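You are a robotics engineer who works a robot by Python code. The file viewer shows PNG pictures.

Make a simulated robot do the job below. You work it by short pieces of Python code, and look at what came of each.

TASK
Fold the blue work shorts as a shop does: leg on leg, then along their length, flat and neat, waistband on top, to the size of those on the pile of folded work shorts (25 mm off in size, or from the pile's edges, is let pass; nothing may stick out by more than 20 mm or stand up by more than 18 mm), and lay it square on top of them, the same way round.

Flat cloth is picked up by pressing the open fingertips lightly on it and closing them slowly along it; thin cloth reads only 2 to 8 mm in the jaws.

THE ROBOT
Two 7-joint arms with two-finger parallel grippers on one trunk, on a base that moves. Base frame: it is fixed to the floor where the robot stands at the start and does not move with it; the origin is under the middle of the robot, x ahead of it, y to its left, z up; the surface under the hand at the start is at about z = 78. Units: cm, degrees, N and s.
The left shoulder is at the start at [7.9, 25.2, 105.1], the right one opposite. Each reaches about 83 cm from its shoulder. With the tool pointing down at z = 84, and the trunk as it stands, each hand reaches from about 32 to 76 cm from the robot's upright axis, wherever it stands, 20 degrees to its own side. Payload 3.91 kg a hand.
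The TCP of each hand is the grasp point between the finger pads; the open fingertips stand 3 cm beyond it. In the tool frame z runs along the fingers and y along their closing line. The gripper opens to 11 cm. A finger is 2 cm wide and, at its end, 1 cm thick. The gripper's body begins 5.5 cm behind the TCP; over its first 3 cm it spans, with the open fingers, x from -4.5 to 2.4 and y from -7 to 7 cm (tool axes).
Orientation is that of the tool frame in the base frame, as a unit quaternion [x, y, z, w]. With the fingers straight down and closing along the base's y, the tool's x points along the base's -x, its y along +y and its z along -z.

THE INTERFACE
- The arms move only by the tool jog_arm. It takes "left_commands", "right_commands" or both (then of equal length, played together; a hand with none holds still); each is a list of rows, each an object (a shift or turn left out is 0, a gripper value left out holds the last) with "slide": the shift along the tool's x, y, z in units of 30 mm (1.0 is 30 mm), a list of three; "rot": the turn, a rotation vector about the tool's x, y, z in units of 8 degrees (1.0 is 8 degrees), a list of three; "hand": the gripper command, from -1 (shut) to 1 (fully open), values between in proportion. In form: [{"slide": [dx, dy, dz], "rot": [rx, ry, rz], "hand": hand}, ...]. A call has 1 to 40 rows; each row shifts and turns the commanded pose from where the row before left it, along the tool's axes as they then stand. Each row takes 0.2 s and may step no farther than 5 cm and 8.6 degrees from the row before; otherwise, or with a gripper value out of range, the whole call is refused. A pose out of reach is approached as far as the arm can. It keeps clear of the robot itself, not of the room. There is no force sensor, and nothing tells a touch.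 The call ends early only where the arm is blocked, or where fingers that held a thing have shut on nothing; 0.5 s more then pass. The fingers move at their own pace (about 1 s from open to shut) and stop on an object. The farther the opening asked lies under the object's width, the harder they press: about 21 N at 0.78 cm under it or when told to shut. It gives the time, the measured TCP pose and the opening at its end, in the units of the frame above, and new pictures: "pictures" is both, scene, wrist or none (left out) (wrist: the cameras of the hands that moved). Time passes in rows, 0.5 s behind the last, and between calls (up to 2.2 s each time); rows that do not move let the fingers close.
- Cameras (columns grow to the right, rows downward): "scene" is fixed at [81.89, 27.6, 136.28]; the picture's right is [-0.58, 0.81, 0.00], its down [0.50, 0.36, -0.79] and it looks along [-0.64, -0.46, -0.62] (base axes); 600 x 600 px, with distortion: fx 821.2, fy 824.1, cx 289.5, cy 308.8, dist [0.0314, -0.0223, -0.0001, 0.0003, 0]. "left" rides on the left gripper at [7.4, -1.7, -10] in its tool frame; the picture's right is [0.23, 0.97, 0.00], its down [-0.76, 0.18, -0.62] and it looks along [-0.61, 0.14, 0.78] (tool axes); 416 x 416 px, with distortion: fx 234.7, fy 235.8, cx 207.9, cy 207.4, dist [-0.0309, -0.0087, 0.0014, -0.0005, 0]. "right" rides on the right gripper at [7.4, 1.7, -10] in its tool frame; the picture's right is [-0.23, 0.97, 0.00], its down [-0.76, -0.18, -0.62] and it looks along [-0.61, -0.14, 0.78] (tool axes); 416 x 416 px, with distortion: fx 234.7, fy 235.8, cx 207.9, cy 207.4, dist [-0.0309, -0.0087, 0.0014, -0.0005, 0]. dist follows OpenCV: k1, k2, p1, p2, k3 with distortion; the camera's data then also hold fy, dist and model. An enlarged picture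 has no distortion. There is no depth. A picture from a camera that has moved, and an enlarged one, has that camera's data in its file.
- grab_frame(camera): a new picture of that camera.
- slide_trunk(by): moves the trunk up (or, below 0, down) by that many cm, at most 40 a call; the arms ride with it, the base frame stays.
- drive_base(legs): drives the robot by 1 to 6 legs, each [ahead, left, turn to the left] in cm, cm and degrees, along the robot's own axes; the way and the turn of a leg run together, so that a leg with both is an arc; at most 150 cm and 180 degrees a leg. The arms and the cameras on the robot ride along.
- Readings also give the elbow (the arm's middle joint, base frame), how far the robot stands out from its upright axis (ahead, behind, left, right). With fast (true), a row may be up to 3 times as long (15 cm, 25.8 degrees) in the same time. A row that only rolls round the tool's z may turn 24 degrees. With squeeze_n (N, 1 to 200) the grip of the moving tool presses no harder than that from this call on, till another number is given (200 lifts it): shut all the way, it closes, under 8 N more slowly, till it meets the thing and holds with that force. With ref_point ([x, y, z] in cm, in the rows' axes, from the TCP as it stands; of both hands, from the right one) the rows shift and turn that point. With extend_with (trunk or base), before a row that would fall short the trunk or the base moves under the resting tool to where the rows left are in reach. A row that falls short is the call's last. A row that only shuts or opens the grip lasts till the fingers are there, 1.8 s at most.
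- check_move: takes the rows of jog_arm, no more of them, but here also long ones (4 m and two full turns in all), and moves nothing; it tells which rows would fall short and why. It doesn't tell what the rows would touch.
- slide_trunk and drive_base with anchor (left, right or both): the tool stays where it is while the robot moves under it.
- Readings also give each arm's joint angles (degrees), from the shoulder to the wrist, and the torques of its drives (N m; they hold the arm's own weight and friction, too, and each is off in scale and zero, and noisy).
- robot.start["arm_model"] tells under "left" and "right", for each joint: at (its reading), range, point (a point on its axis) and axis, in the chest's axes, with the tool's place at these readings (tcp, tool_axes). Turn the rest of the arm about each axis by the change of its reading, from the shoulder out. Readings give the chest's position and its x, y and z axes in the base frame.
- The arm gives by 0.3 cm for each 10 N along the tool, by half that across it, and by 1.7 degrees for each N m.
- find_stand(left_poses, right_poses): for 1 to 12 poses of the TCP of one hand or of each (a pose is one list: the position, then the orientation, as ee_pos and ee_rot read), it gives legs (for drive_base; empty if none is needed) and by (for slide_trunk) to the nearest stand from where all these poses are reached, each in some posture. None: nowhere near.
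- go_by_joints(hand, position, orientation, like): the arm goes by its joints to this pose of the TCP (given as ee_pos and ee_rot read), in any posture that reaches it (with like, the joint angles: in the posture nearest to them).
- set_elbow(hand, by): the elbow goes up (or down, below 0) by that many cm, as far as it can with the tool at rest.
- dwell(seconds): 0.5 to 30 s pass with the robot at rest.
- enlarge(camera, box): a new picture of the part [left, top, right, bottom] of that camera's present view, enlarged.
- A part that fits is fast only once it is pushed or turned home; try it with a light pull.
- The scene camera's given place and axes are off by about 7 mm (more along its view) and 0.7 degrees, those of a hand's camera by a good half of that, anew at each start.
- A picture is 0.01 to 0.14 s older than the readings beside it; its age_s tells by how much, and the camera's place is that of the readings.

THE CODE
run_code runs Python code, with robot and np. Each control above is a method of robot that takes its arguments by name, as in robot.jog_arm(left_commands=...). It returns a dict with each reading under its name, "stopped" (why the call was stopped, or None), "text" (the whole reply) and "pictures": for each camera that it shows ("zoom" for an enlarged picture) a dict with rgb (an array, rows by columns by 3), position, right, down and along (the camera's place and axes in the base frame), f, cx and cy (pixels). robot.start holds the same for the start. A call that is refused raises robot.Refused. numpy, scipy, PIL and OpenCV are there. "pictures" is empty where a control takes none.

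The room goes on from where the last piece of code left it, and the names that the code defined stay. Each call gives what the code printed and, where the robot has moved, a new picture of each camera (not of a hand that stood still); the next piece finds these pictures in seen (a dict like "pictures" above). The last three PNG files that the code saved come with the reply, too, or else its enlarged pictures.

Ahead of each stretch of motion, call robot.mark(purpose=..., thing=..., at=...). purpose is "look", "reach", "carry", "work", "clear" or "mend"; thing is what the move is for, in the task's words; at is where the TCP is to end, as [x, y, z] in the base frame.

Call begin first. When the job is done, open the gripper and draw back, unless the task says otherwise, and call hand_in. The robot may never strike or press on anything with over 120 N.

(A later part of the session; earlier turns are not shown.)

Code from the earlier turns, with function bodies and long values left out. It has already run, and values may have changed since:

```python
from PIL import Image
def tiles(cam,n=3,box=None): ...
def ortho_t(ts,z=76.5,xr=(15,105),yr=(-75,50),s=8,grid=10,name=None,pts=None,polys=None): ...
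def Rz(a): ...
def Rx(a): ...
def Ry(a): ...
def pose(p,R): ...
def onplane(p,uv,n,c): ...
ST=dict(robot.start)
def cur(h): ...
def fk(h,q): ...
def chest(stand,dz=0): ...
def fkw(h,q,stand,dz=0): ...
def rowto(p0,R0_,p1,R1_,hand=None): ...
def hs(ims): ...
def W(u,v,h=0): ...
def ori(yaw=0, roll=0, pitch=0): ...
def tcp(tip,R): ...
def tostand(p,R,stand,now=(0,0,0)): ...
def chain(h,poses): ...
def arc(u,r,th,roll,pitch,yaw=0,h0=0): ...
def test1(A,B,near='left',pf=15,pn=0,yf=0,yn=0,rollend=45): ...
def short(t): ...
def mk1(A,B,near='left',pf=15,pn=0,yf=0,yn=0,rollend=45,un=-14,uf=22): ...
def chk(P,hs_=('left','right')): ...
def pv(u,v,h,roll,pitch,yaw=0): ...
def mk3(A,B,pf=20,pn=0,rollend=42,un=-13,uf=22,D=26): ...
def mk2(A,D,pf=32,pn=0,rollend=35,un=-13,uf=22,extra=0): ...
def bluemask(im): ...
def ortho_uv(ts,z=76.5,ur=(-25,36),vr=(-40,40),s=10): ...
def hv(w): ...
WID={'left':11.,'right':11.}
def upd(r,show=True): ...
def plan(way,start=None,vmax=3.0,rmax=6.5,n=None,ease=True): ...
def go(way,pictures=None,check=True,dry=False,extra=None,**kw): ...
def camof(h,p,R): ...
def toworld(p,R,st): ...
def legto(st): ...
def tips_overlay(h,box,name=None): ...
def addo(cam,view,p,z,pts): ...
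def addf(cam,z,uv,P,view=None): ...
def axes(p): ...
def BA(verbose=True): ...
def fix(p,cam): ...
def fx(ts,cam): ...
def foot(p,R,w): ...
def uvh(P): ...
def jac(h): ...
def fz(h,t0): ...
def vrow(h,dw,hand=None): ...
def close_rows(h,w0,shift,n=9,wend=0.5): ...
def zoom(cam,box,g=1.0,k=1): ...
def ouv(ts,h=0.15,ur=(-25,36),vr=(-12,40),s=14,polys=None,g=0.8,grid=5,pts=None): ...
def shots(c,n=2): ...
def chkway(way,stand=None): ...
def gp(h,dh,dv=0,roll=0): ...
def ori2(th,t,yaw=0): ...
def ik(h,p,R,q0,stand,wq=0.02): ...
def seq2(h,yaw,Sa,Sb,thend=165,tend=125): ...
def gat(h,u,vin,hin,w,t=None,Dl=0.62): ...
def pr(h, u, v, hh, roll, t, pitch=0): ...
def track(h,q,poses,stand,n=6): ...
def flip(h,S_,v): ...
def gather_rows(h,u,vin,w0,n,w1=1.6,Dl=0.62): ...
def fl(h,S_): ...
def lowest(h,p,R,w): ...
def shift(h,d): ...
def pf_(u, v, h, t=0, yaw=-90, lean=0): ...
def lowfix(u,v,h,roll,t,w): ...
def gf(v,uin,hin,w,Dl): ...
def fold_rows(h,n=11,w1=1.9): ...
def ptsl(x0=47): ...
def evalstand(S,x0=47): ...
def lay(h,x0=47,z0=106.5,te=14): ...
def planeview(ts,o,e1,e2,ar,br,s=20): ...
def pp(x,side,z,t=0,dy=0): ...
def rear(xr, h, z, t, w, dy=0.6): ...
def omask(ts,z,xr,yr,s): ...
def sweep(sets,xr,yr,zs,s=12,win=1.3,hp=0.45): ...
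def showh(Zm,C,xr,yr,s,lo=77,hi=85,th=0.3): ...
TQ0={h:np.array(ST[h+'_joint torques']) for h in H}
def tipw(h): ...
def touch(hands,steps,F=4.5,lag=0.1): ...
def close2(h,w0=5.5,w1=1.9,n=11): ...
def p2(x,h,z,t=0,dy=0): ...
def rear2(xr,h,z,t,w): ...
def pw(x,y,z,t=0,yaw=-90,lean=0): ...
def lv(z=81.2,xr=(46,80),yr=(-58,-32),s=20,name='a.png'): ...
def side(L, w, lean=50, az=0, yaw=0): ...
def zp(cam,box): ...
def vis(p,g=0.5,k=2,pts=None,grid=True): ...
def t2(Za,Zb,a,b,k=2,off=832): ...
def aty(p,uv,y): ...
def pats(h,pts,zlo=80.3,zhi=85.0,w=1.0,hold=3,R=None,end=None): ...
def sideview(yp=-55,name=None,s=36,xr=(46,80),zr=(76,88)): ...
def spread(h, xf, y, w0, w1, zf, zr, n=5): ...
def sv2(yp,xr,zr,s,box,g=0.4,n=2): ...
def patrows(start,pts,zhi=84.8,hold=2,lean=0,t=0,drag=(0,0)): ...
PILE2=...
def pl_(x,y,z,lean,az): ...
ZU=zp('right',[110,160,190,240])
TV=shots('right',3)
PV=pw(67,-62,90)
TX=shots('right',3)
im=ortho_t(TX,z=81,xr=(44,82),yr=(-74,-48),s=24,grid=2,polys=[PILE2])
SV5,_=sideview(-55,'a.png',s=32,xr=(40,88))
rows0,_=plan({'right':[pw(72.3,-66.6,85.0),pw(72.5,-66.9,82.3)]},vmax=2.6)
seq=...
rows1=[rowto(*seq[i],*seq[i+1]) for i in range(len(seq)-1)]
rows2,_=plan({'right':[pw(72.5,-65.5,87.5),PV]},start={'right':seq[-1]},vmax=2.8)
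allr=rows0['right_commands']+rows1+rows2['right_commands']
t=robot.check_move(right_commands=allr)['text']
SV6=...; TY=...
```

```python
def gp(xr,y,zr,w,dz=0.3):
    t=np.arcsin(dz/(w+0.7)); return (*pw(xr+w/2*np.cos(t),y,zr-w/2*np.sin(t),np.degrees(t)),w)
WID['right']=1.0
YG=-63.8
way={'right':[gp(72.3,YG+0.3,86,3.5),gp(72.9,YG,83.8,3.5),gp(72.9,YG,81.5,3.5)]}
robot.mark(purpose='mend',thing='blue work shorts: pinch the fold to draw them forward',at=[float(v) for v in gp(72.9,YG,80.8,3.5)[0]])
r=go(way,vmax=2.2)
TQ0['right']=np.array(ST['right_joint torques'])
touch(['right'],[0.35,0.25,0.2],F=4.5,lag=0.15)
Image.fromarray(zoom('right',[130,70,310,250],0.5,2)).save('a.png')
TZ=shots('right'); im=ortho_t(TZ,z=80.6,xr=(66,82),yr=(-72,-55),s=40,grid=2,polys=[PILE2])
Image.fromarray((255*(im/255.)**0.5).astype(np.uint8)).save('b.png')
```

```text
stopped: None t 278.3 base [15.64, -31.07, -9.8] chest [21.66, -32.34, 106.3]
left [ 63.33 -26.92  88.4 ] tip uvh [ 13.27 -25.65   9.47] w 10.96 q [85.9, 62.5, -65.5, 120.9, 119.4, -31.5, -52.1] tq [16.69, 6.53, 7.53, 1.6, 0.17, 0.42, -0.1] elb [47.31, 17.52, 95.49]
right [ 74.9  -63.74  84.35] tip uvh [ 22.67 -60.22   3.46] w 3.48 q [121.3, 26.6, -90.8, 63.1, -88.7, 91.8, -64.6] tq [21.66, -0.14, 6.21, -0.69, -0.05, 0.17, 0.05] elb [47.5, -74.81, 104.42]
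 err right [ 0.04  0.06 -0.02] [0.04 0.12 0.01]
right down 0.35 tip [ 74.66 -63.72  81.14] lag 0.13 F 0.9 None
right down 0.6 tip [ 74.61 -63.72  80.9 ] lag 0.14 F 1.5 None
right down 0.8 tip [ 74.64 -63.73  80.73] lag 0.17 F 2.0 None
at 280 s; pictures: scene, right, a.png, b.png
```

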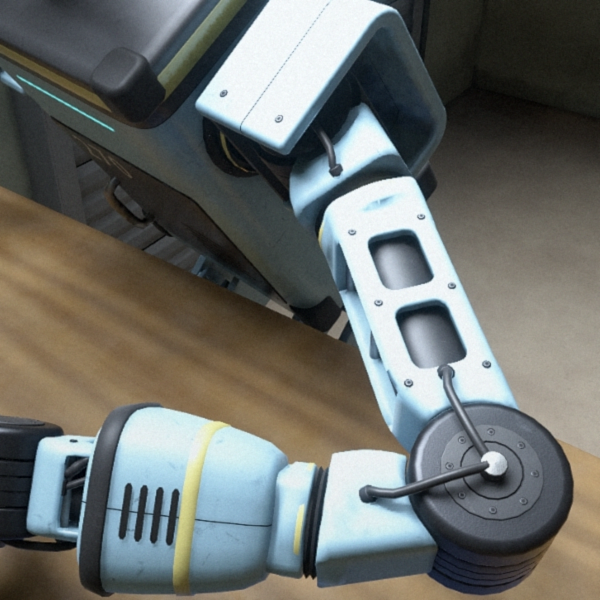

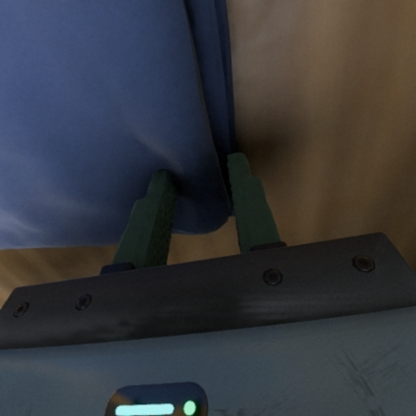

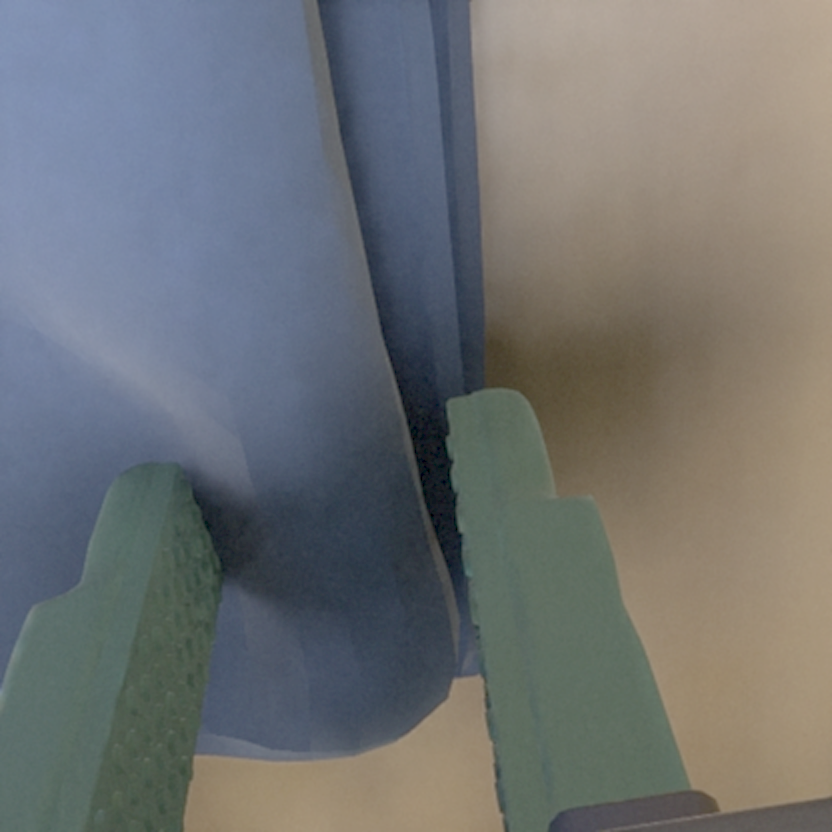

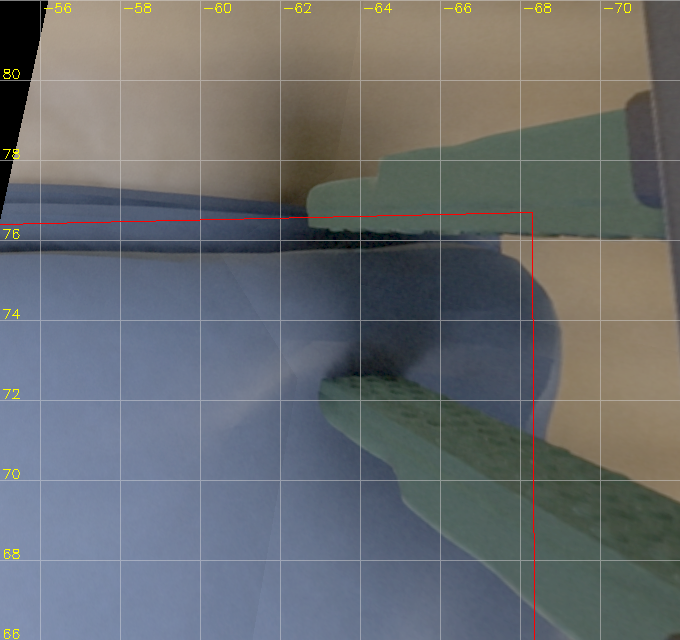

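```python
p,R=cur('right'); c=R.apply([0,1,0]); c=c*np.sign(c[0])
n=6; ws=np.linspace(3.5,1.8,n+1)
rows=[vrow('right',-c*(ws[i]-ws[i+1])/2,hv(ws[i+1])) for i in range(n)]+[{'hand':hv(1.4)},{'hand':hv(1.0)},{'hand':-1.0},{'hand':-1.0}]
r=upd(robot.jog_arm(right_commands=rows,squeeze_n=10)); WID['right']=0
print(tipw('right'))
A1=zoom('right',[130,70,310,250],0.5,2)
if 0.5<ST['right_width']<1.5:
    t0=tipw('right')
    robot.mark(purpose='mend',thing='blue work shorts: draw them forward onto the pile',at=[float(v) for v in pw(t0[0]+2.2,YG,82.2,14)[0]])
    r=go({'right':[pw(t0[0]+0.3,YG,81.9,9),pw(t0[0]+2.2,YG,82.2,14)]},vmax=0.7,pictures='wrist')
    A2=zoom('right',[0,40,330,280],0.5,2)
    Image.fromarray(hs([A1,A2])).save('b.png')
    SV7,_=sideview(-55,None,s=32,xr=(40,88)); Image.fromarray(np.vstack([SV6,SV7])).save('a.png')
else: Image.fromarray(A1).save('b.png')
```

```text
stopped: None t 282.6 base [15.64, -31.07, -9.8] chest [21.63, -32.34, 106.3]
left [ 63.3  -26.92  88.41] tip uvh [ 13.23 -25.64   9.48] w 10.96 q [85.9, 62.5, -65.5, 120.9, 119.4, -31.5, -52.1] tq [17.38, 6.29, 7.15, 1.39, 0.13, 0.48, -0.07] elb [47.31, 17.52, 95.49]
right [ 74.04 -63.77  83.76] tip uvh [ 21.8  -60.21   2.87] w 1.18 q [120.8, 28.0, -91.0, 66.0, -88.9, 91.5, -63.5] tq [19.72, -0.97, 6.19, -1.46, -0.01, 0.04, -0.03] elb [47.1, -75.5, 104.11]
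[ 73.80690687 -63.77737416  80.7690782 ]
stopped: None t 284.7 base [15.64, -31.07, -9.8] chest [21.66, -32.34, 106.3]
left [ 63.33 -26.92  88.4 ] tip uvh [ 13.27 -25.65   9.48] w 10.96 q [85.9, 62.5, -65.5, 120.9, 119.4, -31.5, -52.1] tq [17.15, 6.33, 7.34, 1.8, 0.23, 0.5, -0.09] elb [47.31, 17.52, 95.49]
right [ 76.63 -63.75  85.  ] tip uvh [ 23.9  -60.31   4.19] w 1.1 q [121.7, 13.7, -91.8, 37.3, -85.9, 101.5, -76.9] tq [24.66, 0.18, 4.43, -1.29, -0.1, 0.03, 0.06] elb [50.68, -68.03, 104.5]
 err right [-0.1   0.03 -0.11] [-0.13 -0.1  -0.29]
at 285 s; pictures: scene, right, b.png, a.png
```

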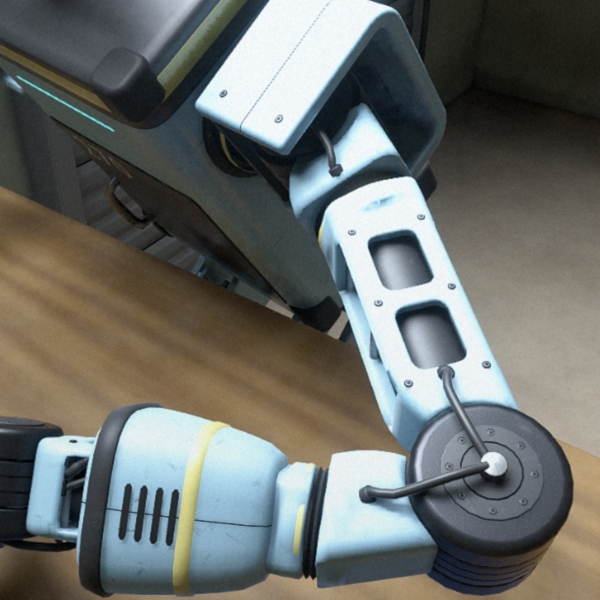

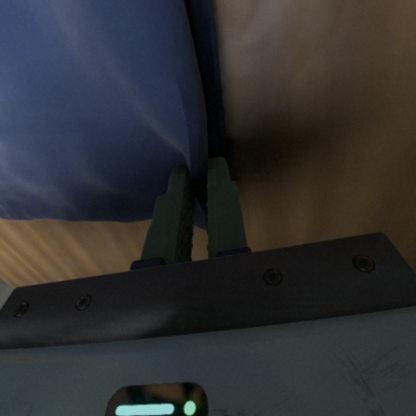

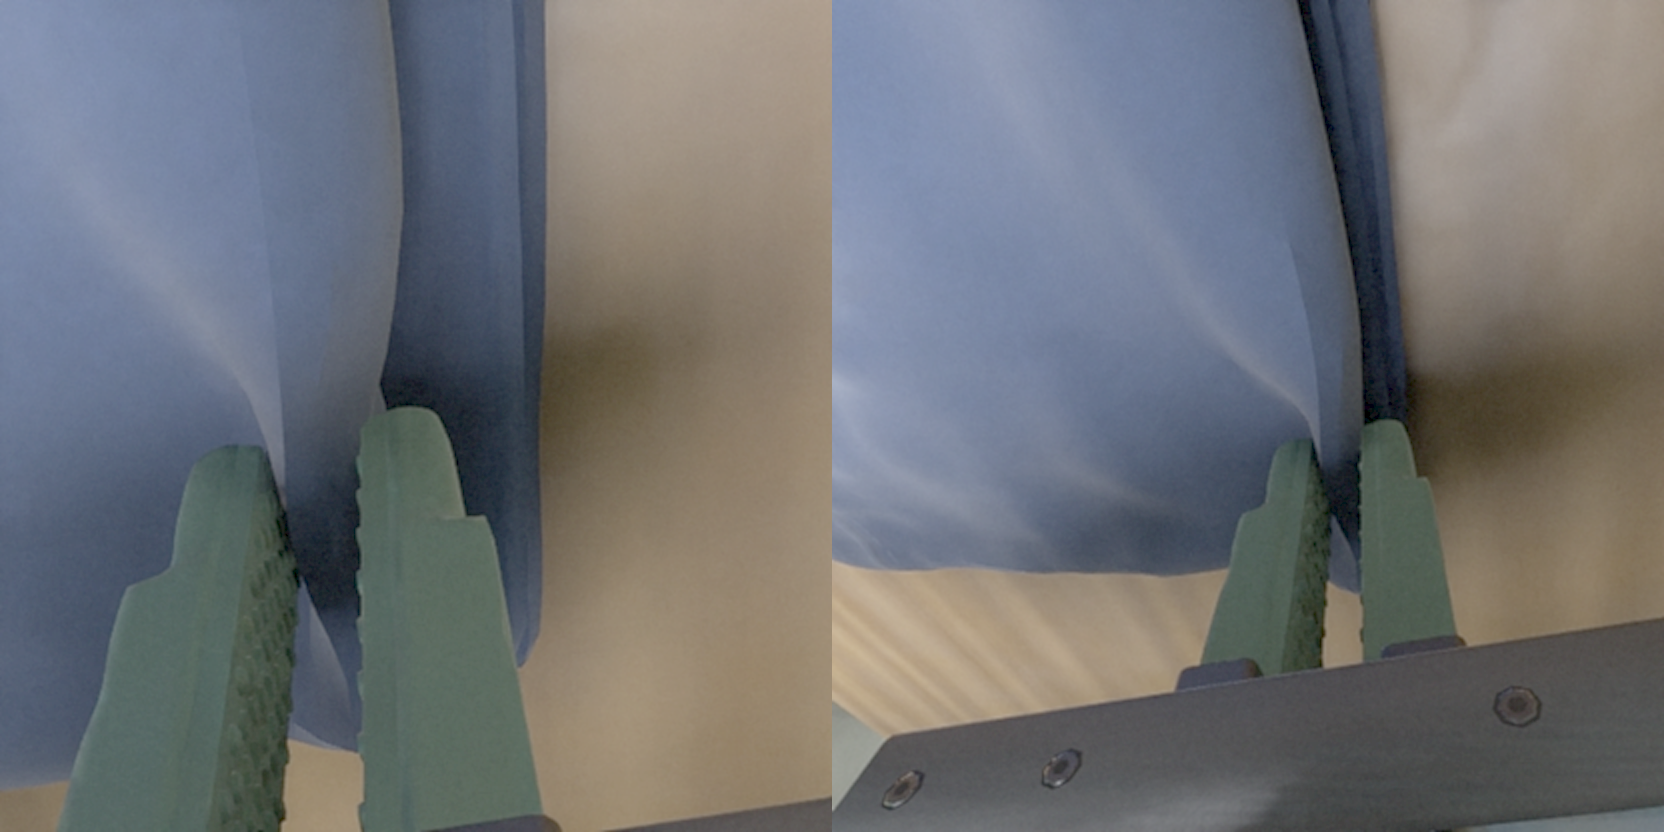

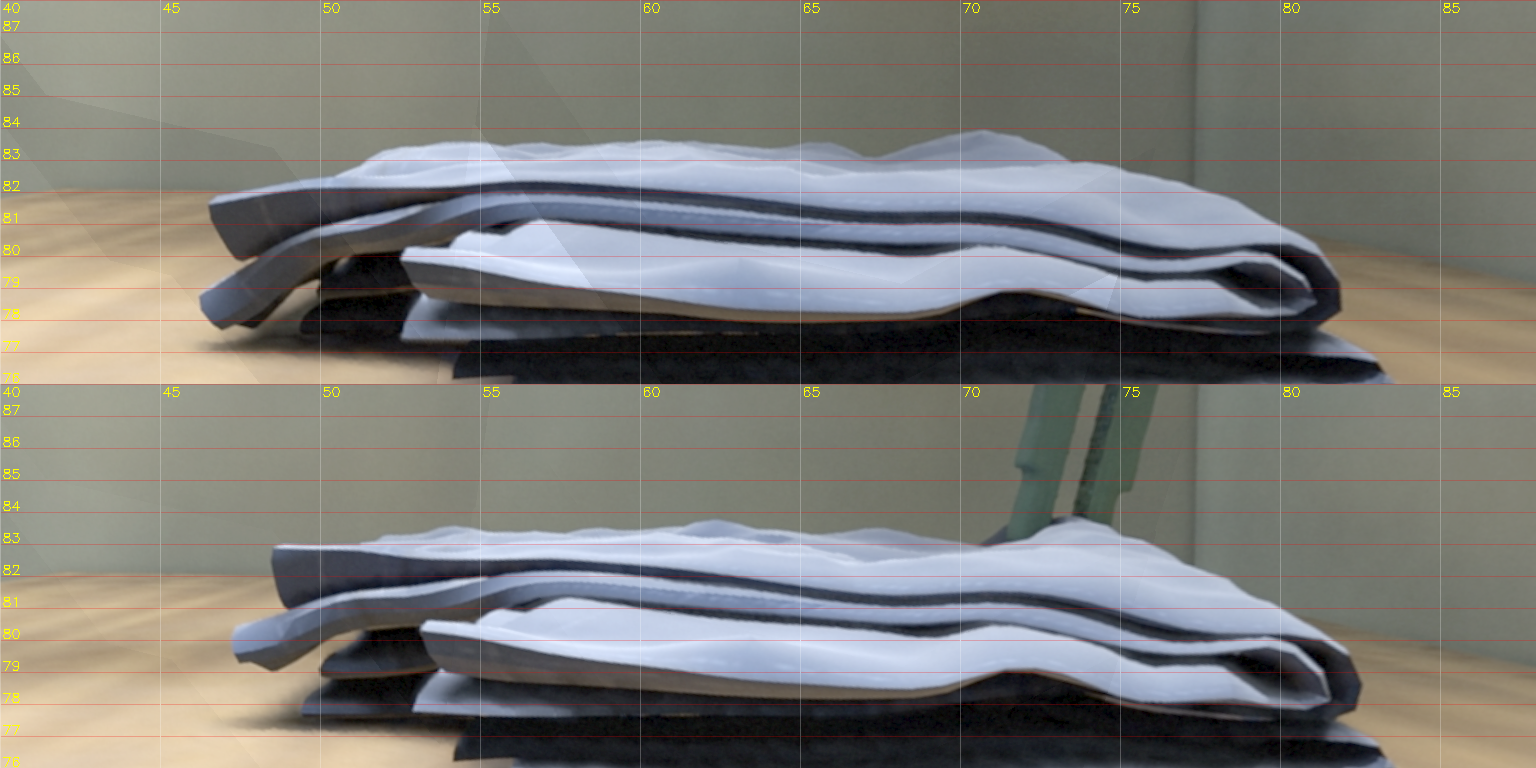

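```python
def rear3(xr,y,z,t,w): return (*pw(xr+w/2*np.cos(np.radians(t)),y,z-w/2*np.sin(np.radians(t)),t),w)
WID['right']=1.1
w1={'right':[rear3(75.35,YG,82.4,10,3.0),rear3(75.5,YG,82.8,4,4.6)]}
rows1,ws=plan(w1,n=4,ease=False); WID.update(ws)
rows2,ws=plan({'right':[(*pw(77.4,YG,86,2),4.0),(*PV,1.0)]},start={'right':w1['right'][-1][:2]},vmax=2.6)
allr=rows1['right_commands']+rows2['right_commands']
t=robot.check_move(right_commands=allr)['text']; print(len(allr),t)
if 'every row' in t:
    robot.mark(purpose='clear',thing='blue work shorts',at=[float(v) for v in PV[0]])
    r=upd(robot.jog_arm(right_commands=allr,pictures='wrist',squeeze_n=200)); WID.update(ws)
    TY2=shots('right',3); ims=[ortho_t(T_,z=81,xr=(44,82),yr=(-74,-48),s=24,grid=2,polys=[PILE2]) for T_ in(TY,TY2)]
    Image.fromarray((255*(hs(ims)/255.)**0.55).astype(np.uint8)).save('b.png')
    SV8,_=sideview(-55,None,s=32,xr=(40,88)); Image.fromarray(np.vstack([SV7,SV8])).save('a.png')
```

```text
12 every row is in reach
stopped: None t 287.5 base [15.64, -31.07, -9.8] chest [21.7, -32.34, 106.1]
left [ 63.34 -26.92  88.4 ] tip uvh [ 13.28 -25.65   9.48] w 10.96 q [86.3, 62.6, -65.5, 121.1, 119.3, -31.5, -51.7] tq [17.4, 5.9, 7.17, 2.36, 0.14, 0.49, -0.07] elb [47.29, 17.48, 95.39]
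right [ 67.04 -62.02  93.01] tip uvh [ 15.16 -58.08  12.11] w 0.94 q [130.2, 39.6, -88.5, 92.4, -84.3, 95.6, -48.1] tq [19.02, -0.75, 7.76, -1.69, 0.05, 0.17, -0.05] elb [42.69, -80.79, 108.6]
at 287 s; pictures: scene, right, b.png, a.png
```

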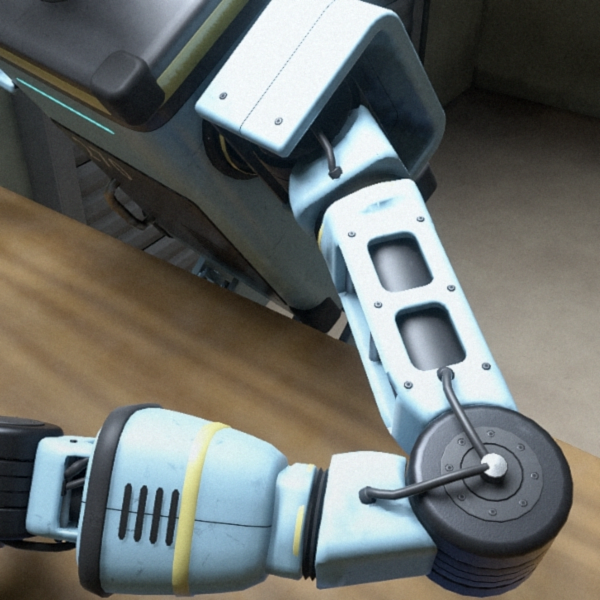

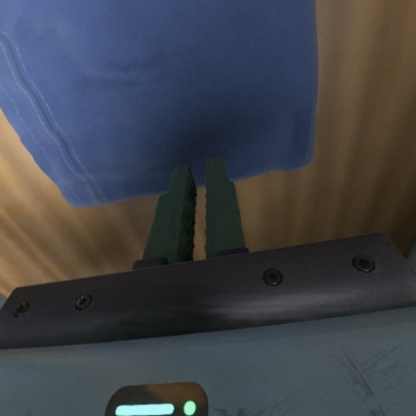

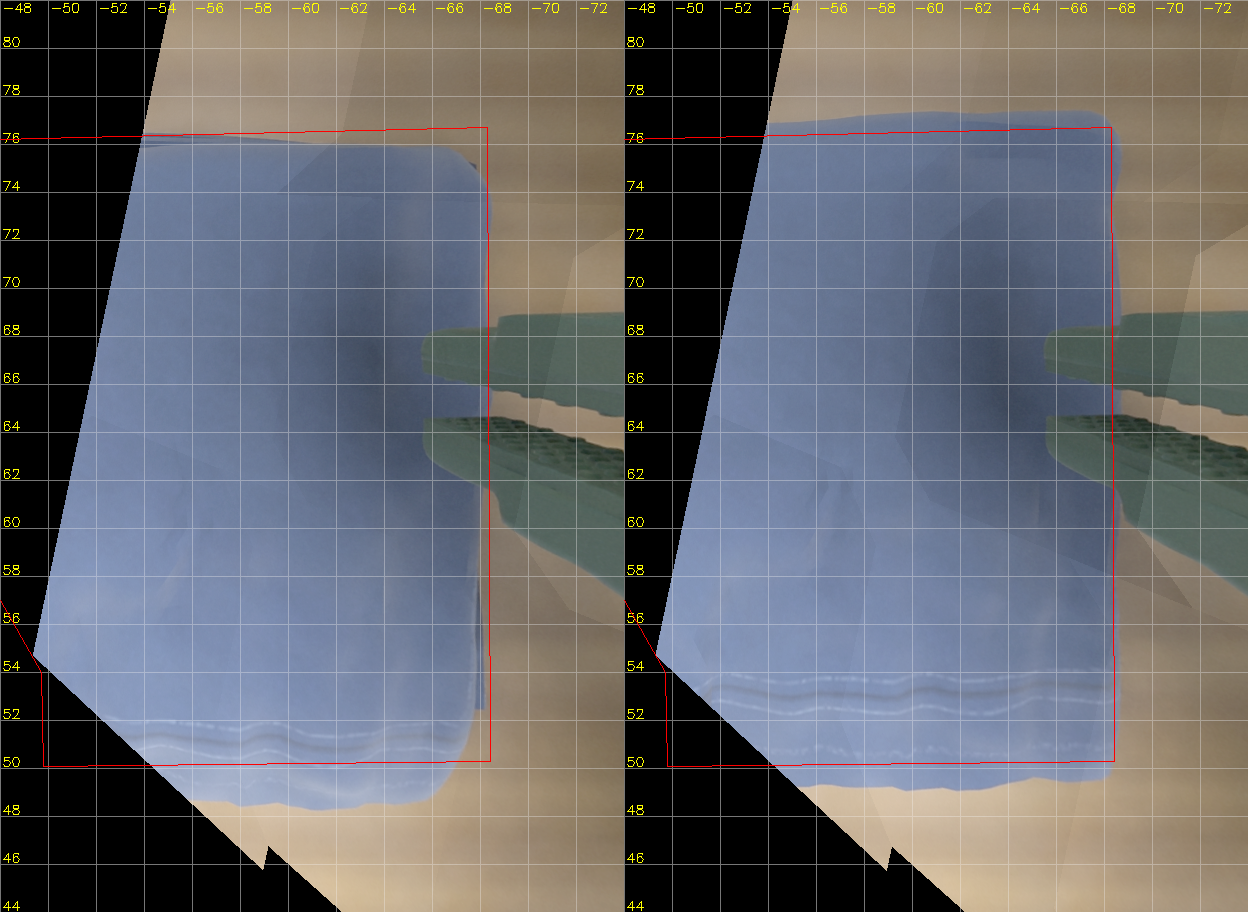

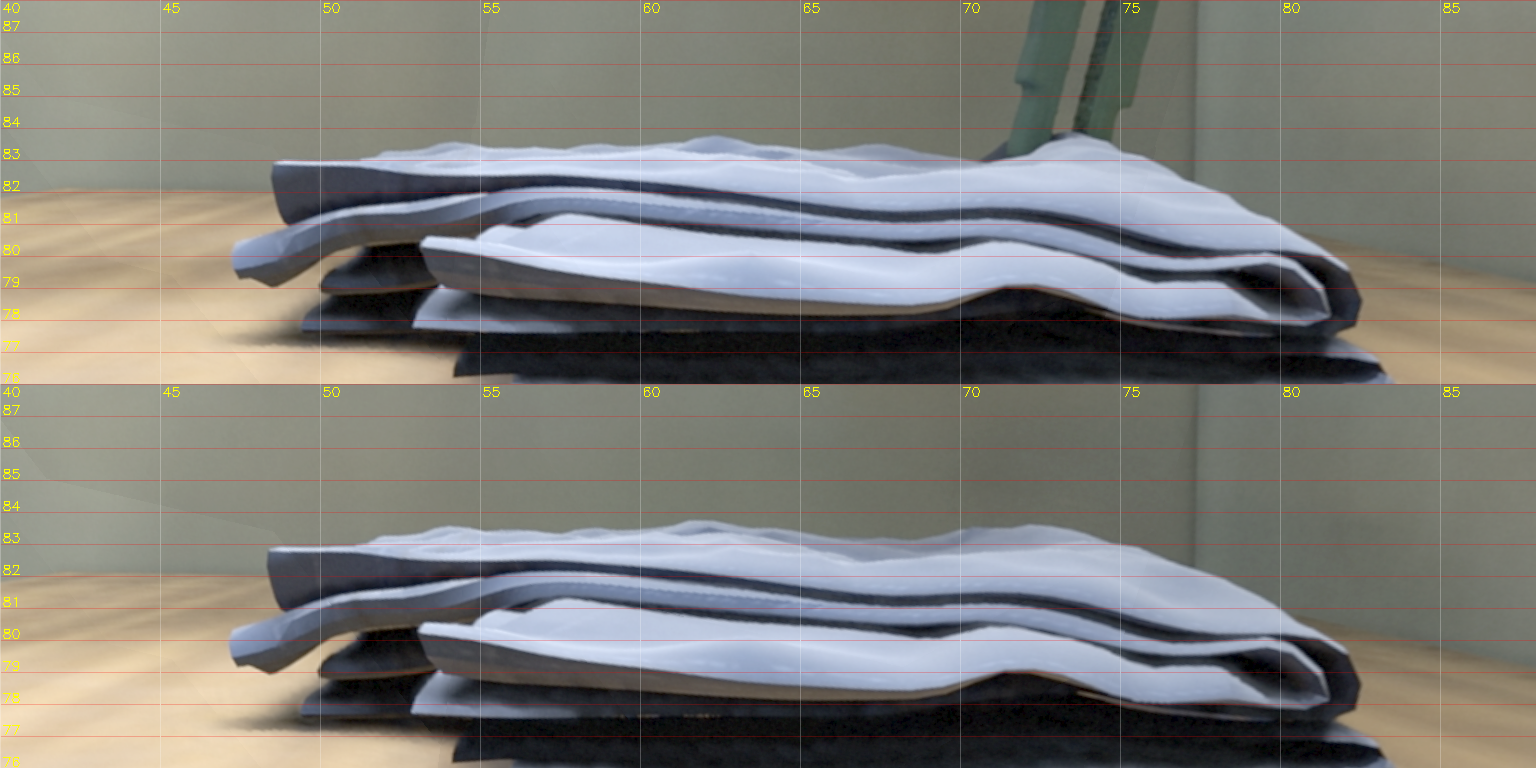

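```python
rowsA,last=patrows(cur('right'),[(75.4,-63.8,80.4),(74.9,-60.3,80.5)],hold=2)
rowsA2,last=patrows(last,[(62.3,-56.6,80.7)],hold=2,zhi=85.2)
PF=pw(58,-48,97)
rowsB,ws=plan({'right':[(*pw(61.5,-55.5,88),2.0),(*PF,11)]},start={'right':last},vmax=3.0)
t=robot.check_move(right_commands=rowsA+rowsA2+rowsB['right_commands'])['text']; print(len(rowsA+rowsA2),len(rowsB['right_commands']),t)
if 'every row' in t:
    robot.mark(purpose='work',thing='blue work shorts: pat flat',at=[float(v) for v in pw(62.3,-56.6,80.7)[0]])
    r=upd(robot.jog_arm(right_commands=rowsA+rowsA2),False)
    robot.mark(purpose='clear',thing='blue work shorts',at=[float(v) for v in PF[0]])
    r=upd(robot.jog_arm(**rowsB,pictures='wrist')); WID.update(ws)
    TF2=shots('right',3); im=ortho_t(TF2,z=82,xr=(44,82),yr=(-74,-34),s=24,grid=2,polys=[PILE2])
    Image.fromarray((255*(im/255.)**0.55).astype(np.uint8)).save('b.png')
    SV9,_=sideview(-55,None,s=32,xr=(40,88)); Image.fromarray(np.vstack([SV8,SV9])).save('a.png')
```

```text
24 8 every row is in reach
stopped: None t 294.8 base [15.64, -31.07, -9.8] chest [21.65, -32.34, 106.46]
left [ 63.32 -26.94  88.39] tip uvh [ 13.25 -25.67   9.46] w 10.96 q [85.6, 62.4, -65.6, 120.7, 119.4, -31.4, -52.4] tq [17.32, 6.7, 6.83, 1.72, 0.2, 0.39, -0.12] elb [47.21, 17.4, 95.6]
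right [ 58.04 -48.06 100.07] tip uvh [  6.91 -43.62  19.17] w 11.0 q [136.1, 28.9, -81.7, 108.0, -73.8, 99.8, -19.7] tq [16.76, -0.45, 7.31, -3.0, -0.09, -0.03, -0.03] elb [45.79, -75.8, 112.9]
at 295 s; pictures: scene, right, b.png, a.png
```

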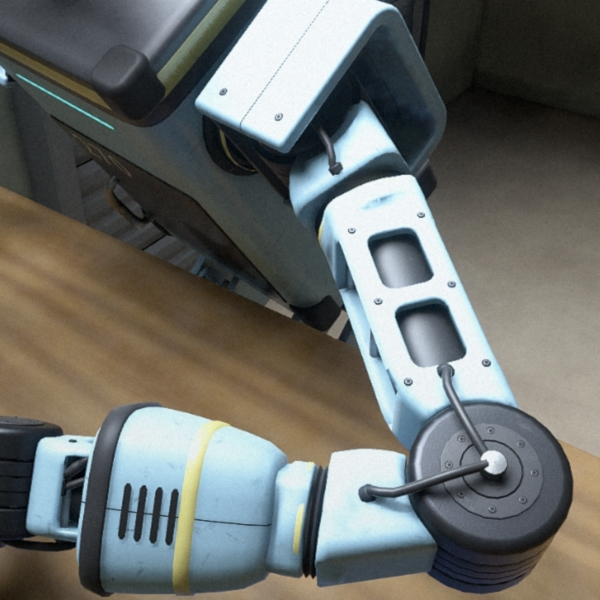

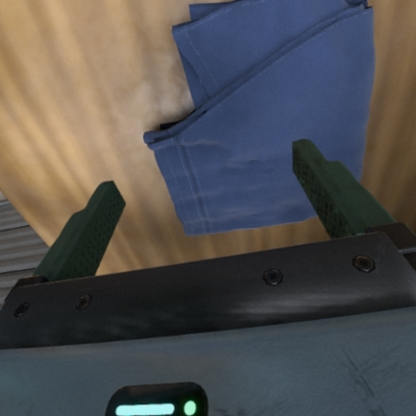

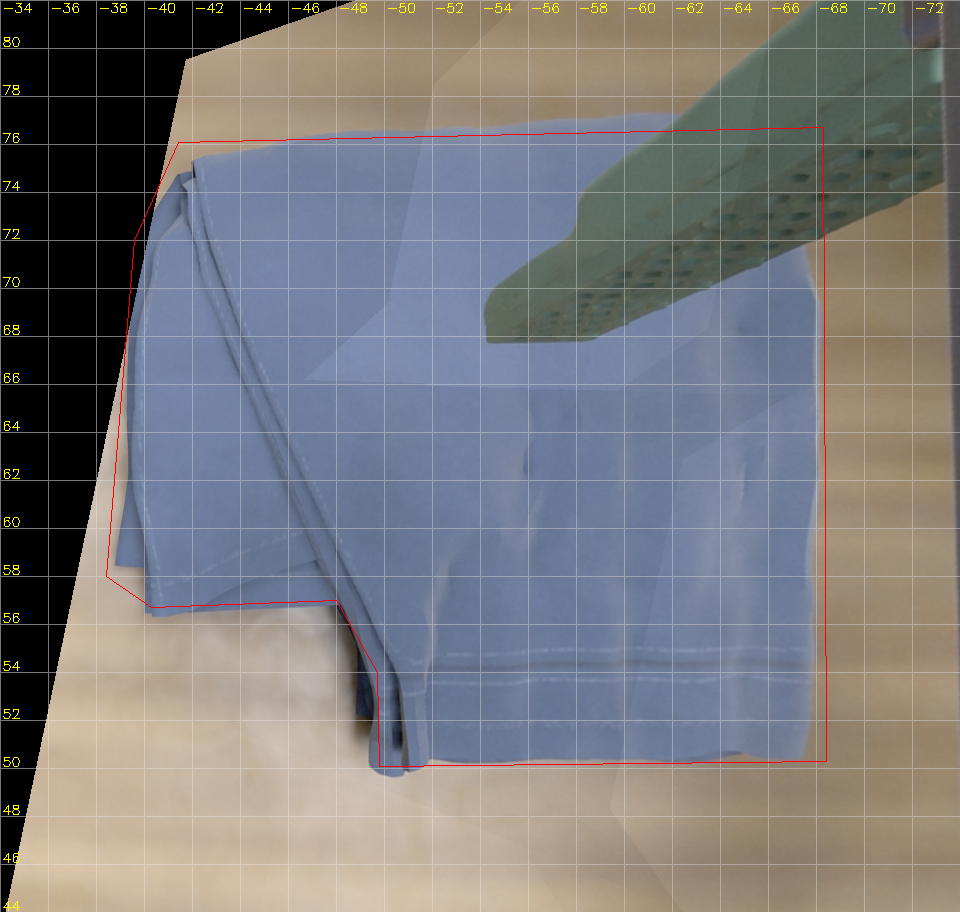

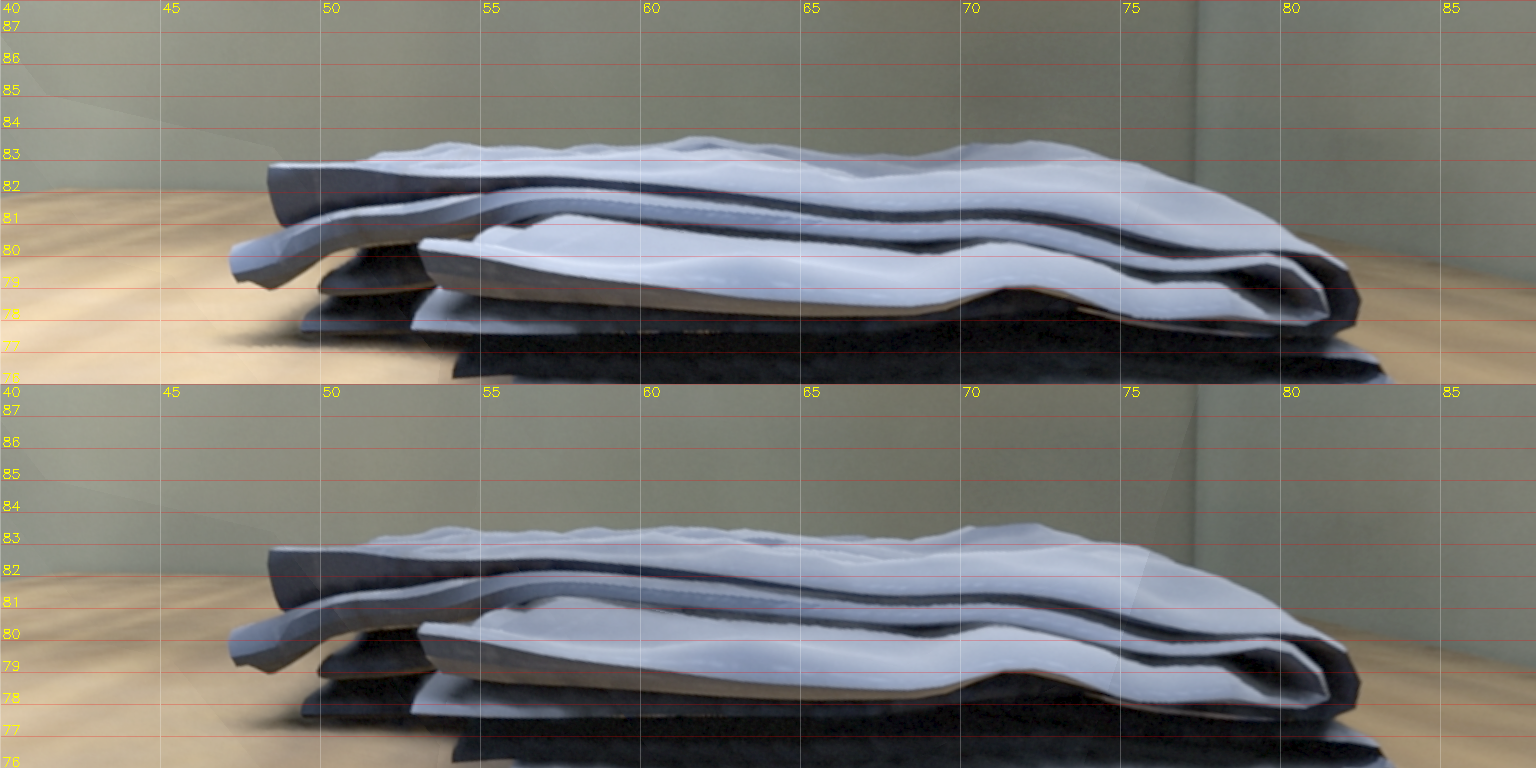

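```python
robot.mark(purpose='clear',thing='blue work shorts',at=[float(v) for v in cur('right')[0]+20*np.array([-np.cos(np.radians(9.8)),np.sin(np.radians(9.8)),0])])
r=upd(robot.drive_base(legs=[[-20,0,0]]))
TV2=shots('right',3)
im=ortho_t(TV2,z=81,xr=(44,72),yr=(-74,-36),s=24,grid=2,polys=[PILE2])
Image.fromarray((255*(im/255.)**0.5).astype(np.uint8)).save('b.png')
Image.fromarray(zoom('left',[180,20,416,256],0.45,2.5)[::-1,::-1].copy()).save('a.png')
```

```text
stopped: None t 296.2 base [-4.03, -27.58, -10.2] chest [1.52, -28.81, 106.5]
left [ 43.3  -23.48  88.5 ] tip uvh [ -6.55 -21.11   9.57] w 10.96 q [85.6, 62.5, -65.6, 120.8, 119.3, -31.3, -52.4] tq [18.51, 6.05, 7.22, 1.77, 0.11, 0.55, -0.05] elb [27.5, 20.9, 95.59]
right [ 37.93 -44.58 100.14] tip uvh [-12.96 -39.06  19.24] w 11.0 q [136.2, 28.7, -81.9, 108.2, -74.0, 99.9, -19.5] tq [17.44, 0.26, 7.3, -2.77, -0.11, 0.11, 0.0] elb [26.01, -72.29, 112.9]
at 296 s; pictures: scene, right, left, b.png, a.png
```

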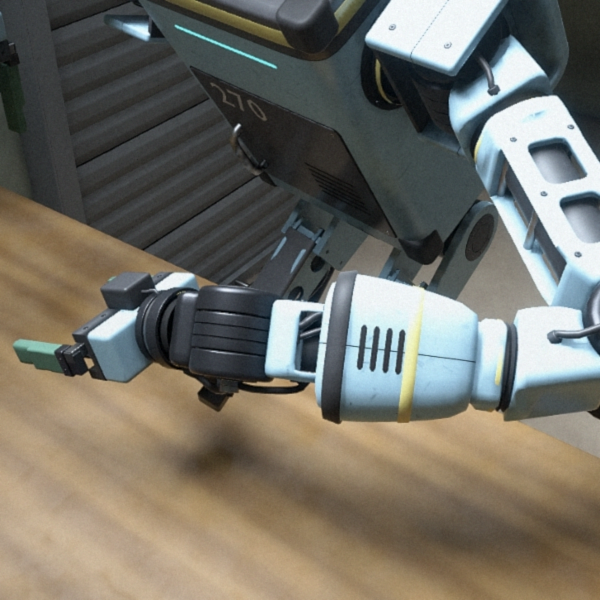

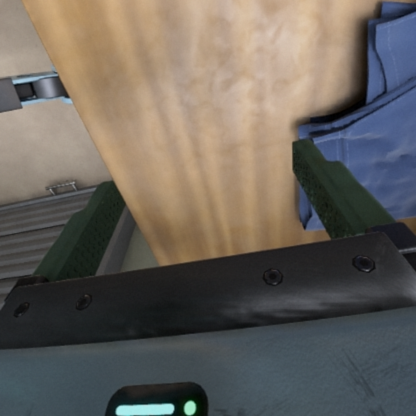

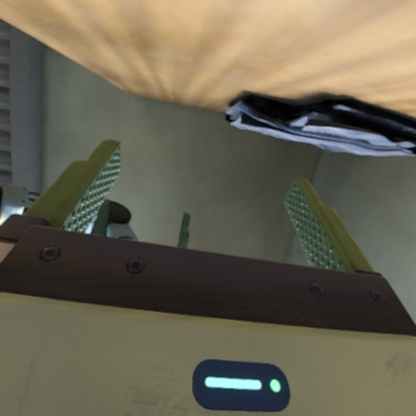

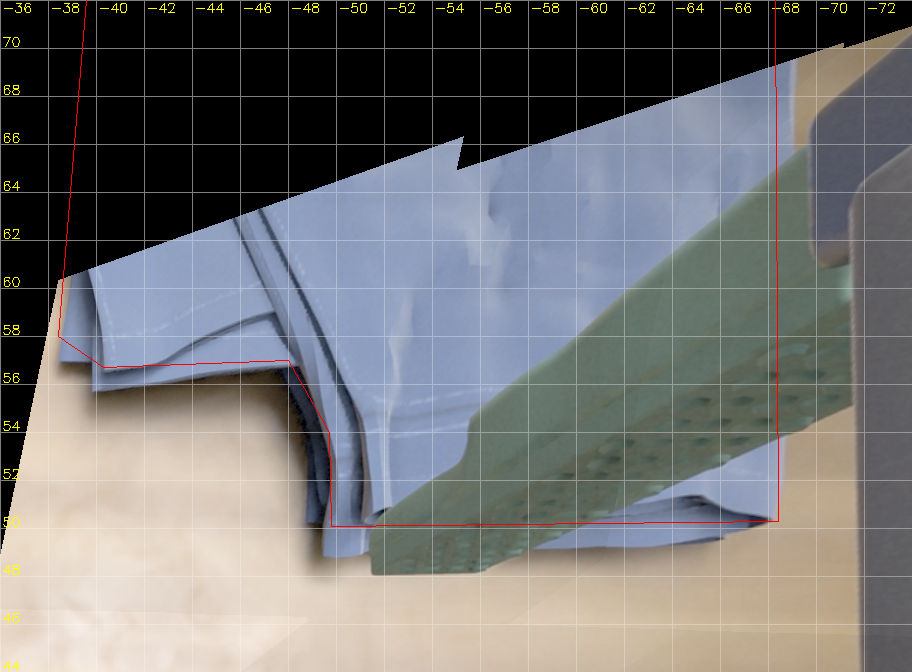

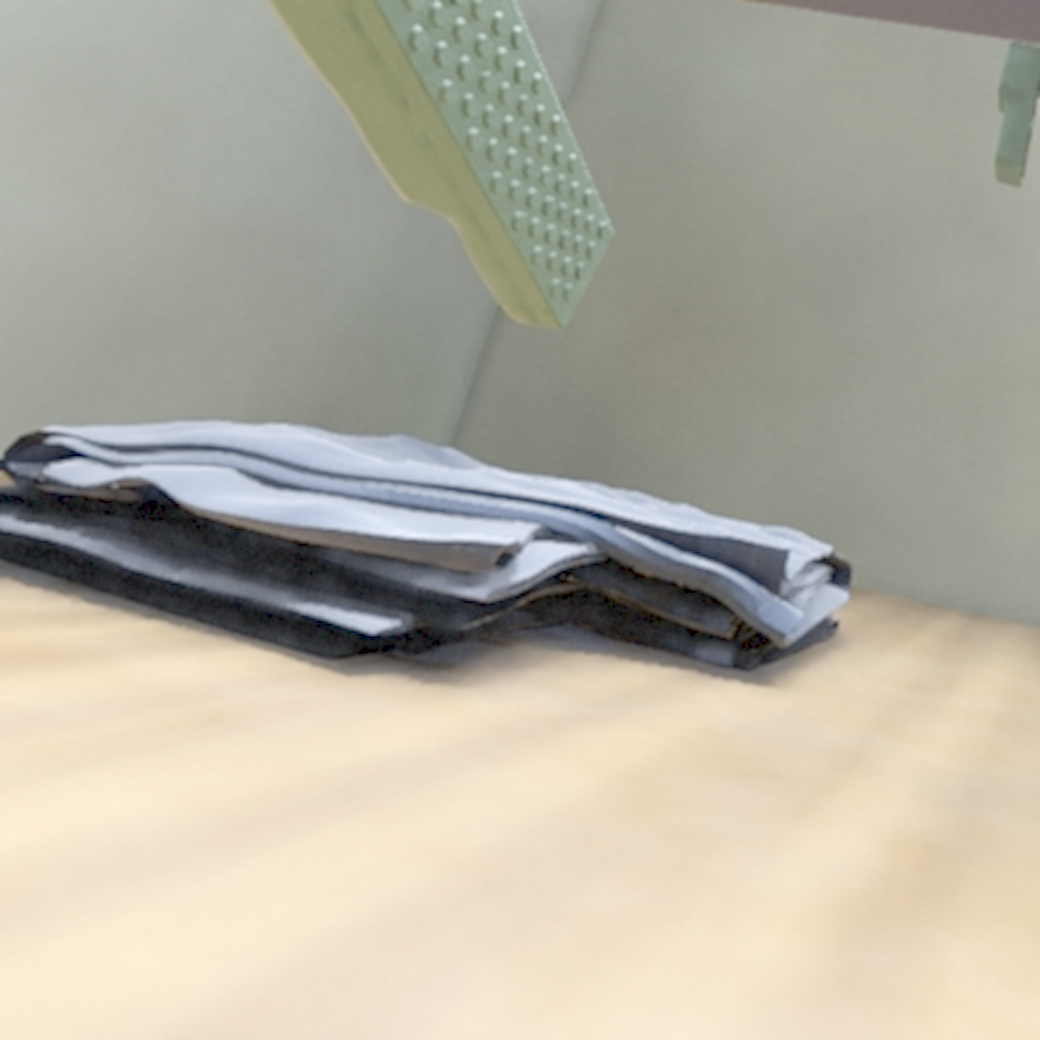

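Request:
hand_in()

```text
Handed in.
```

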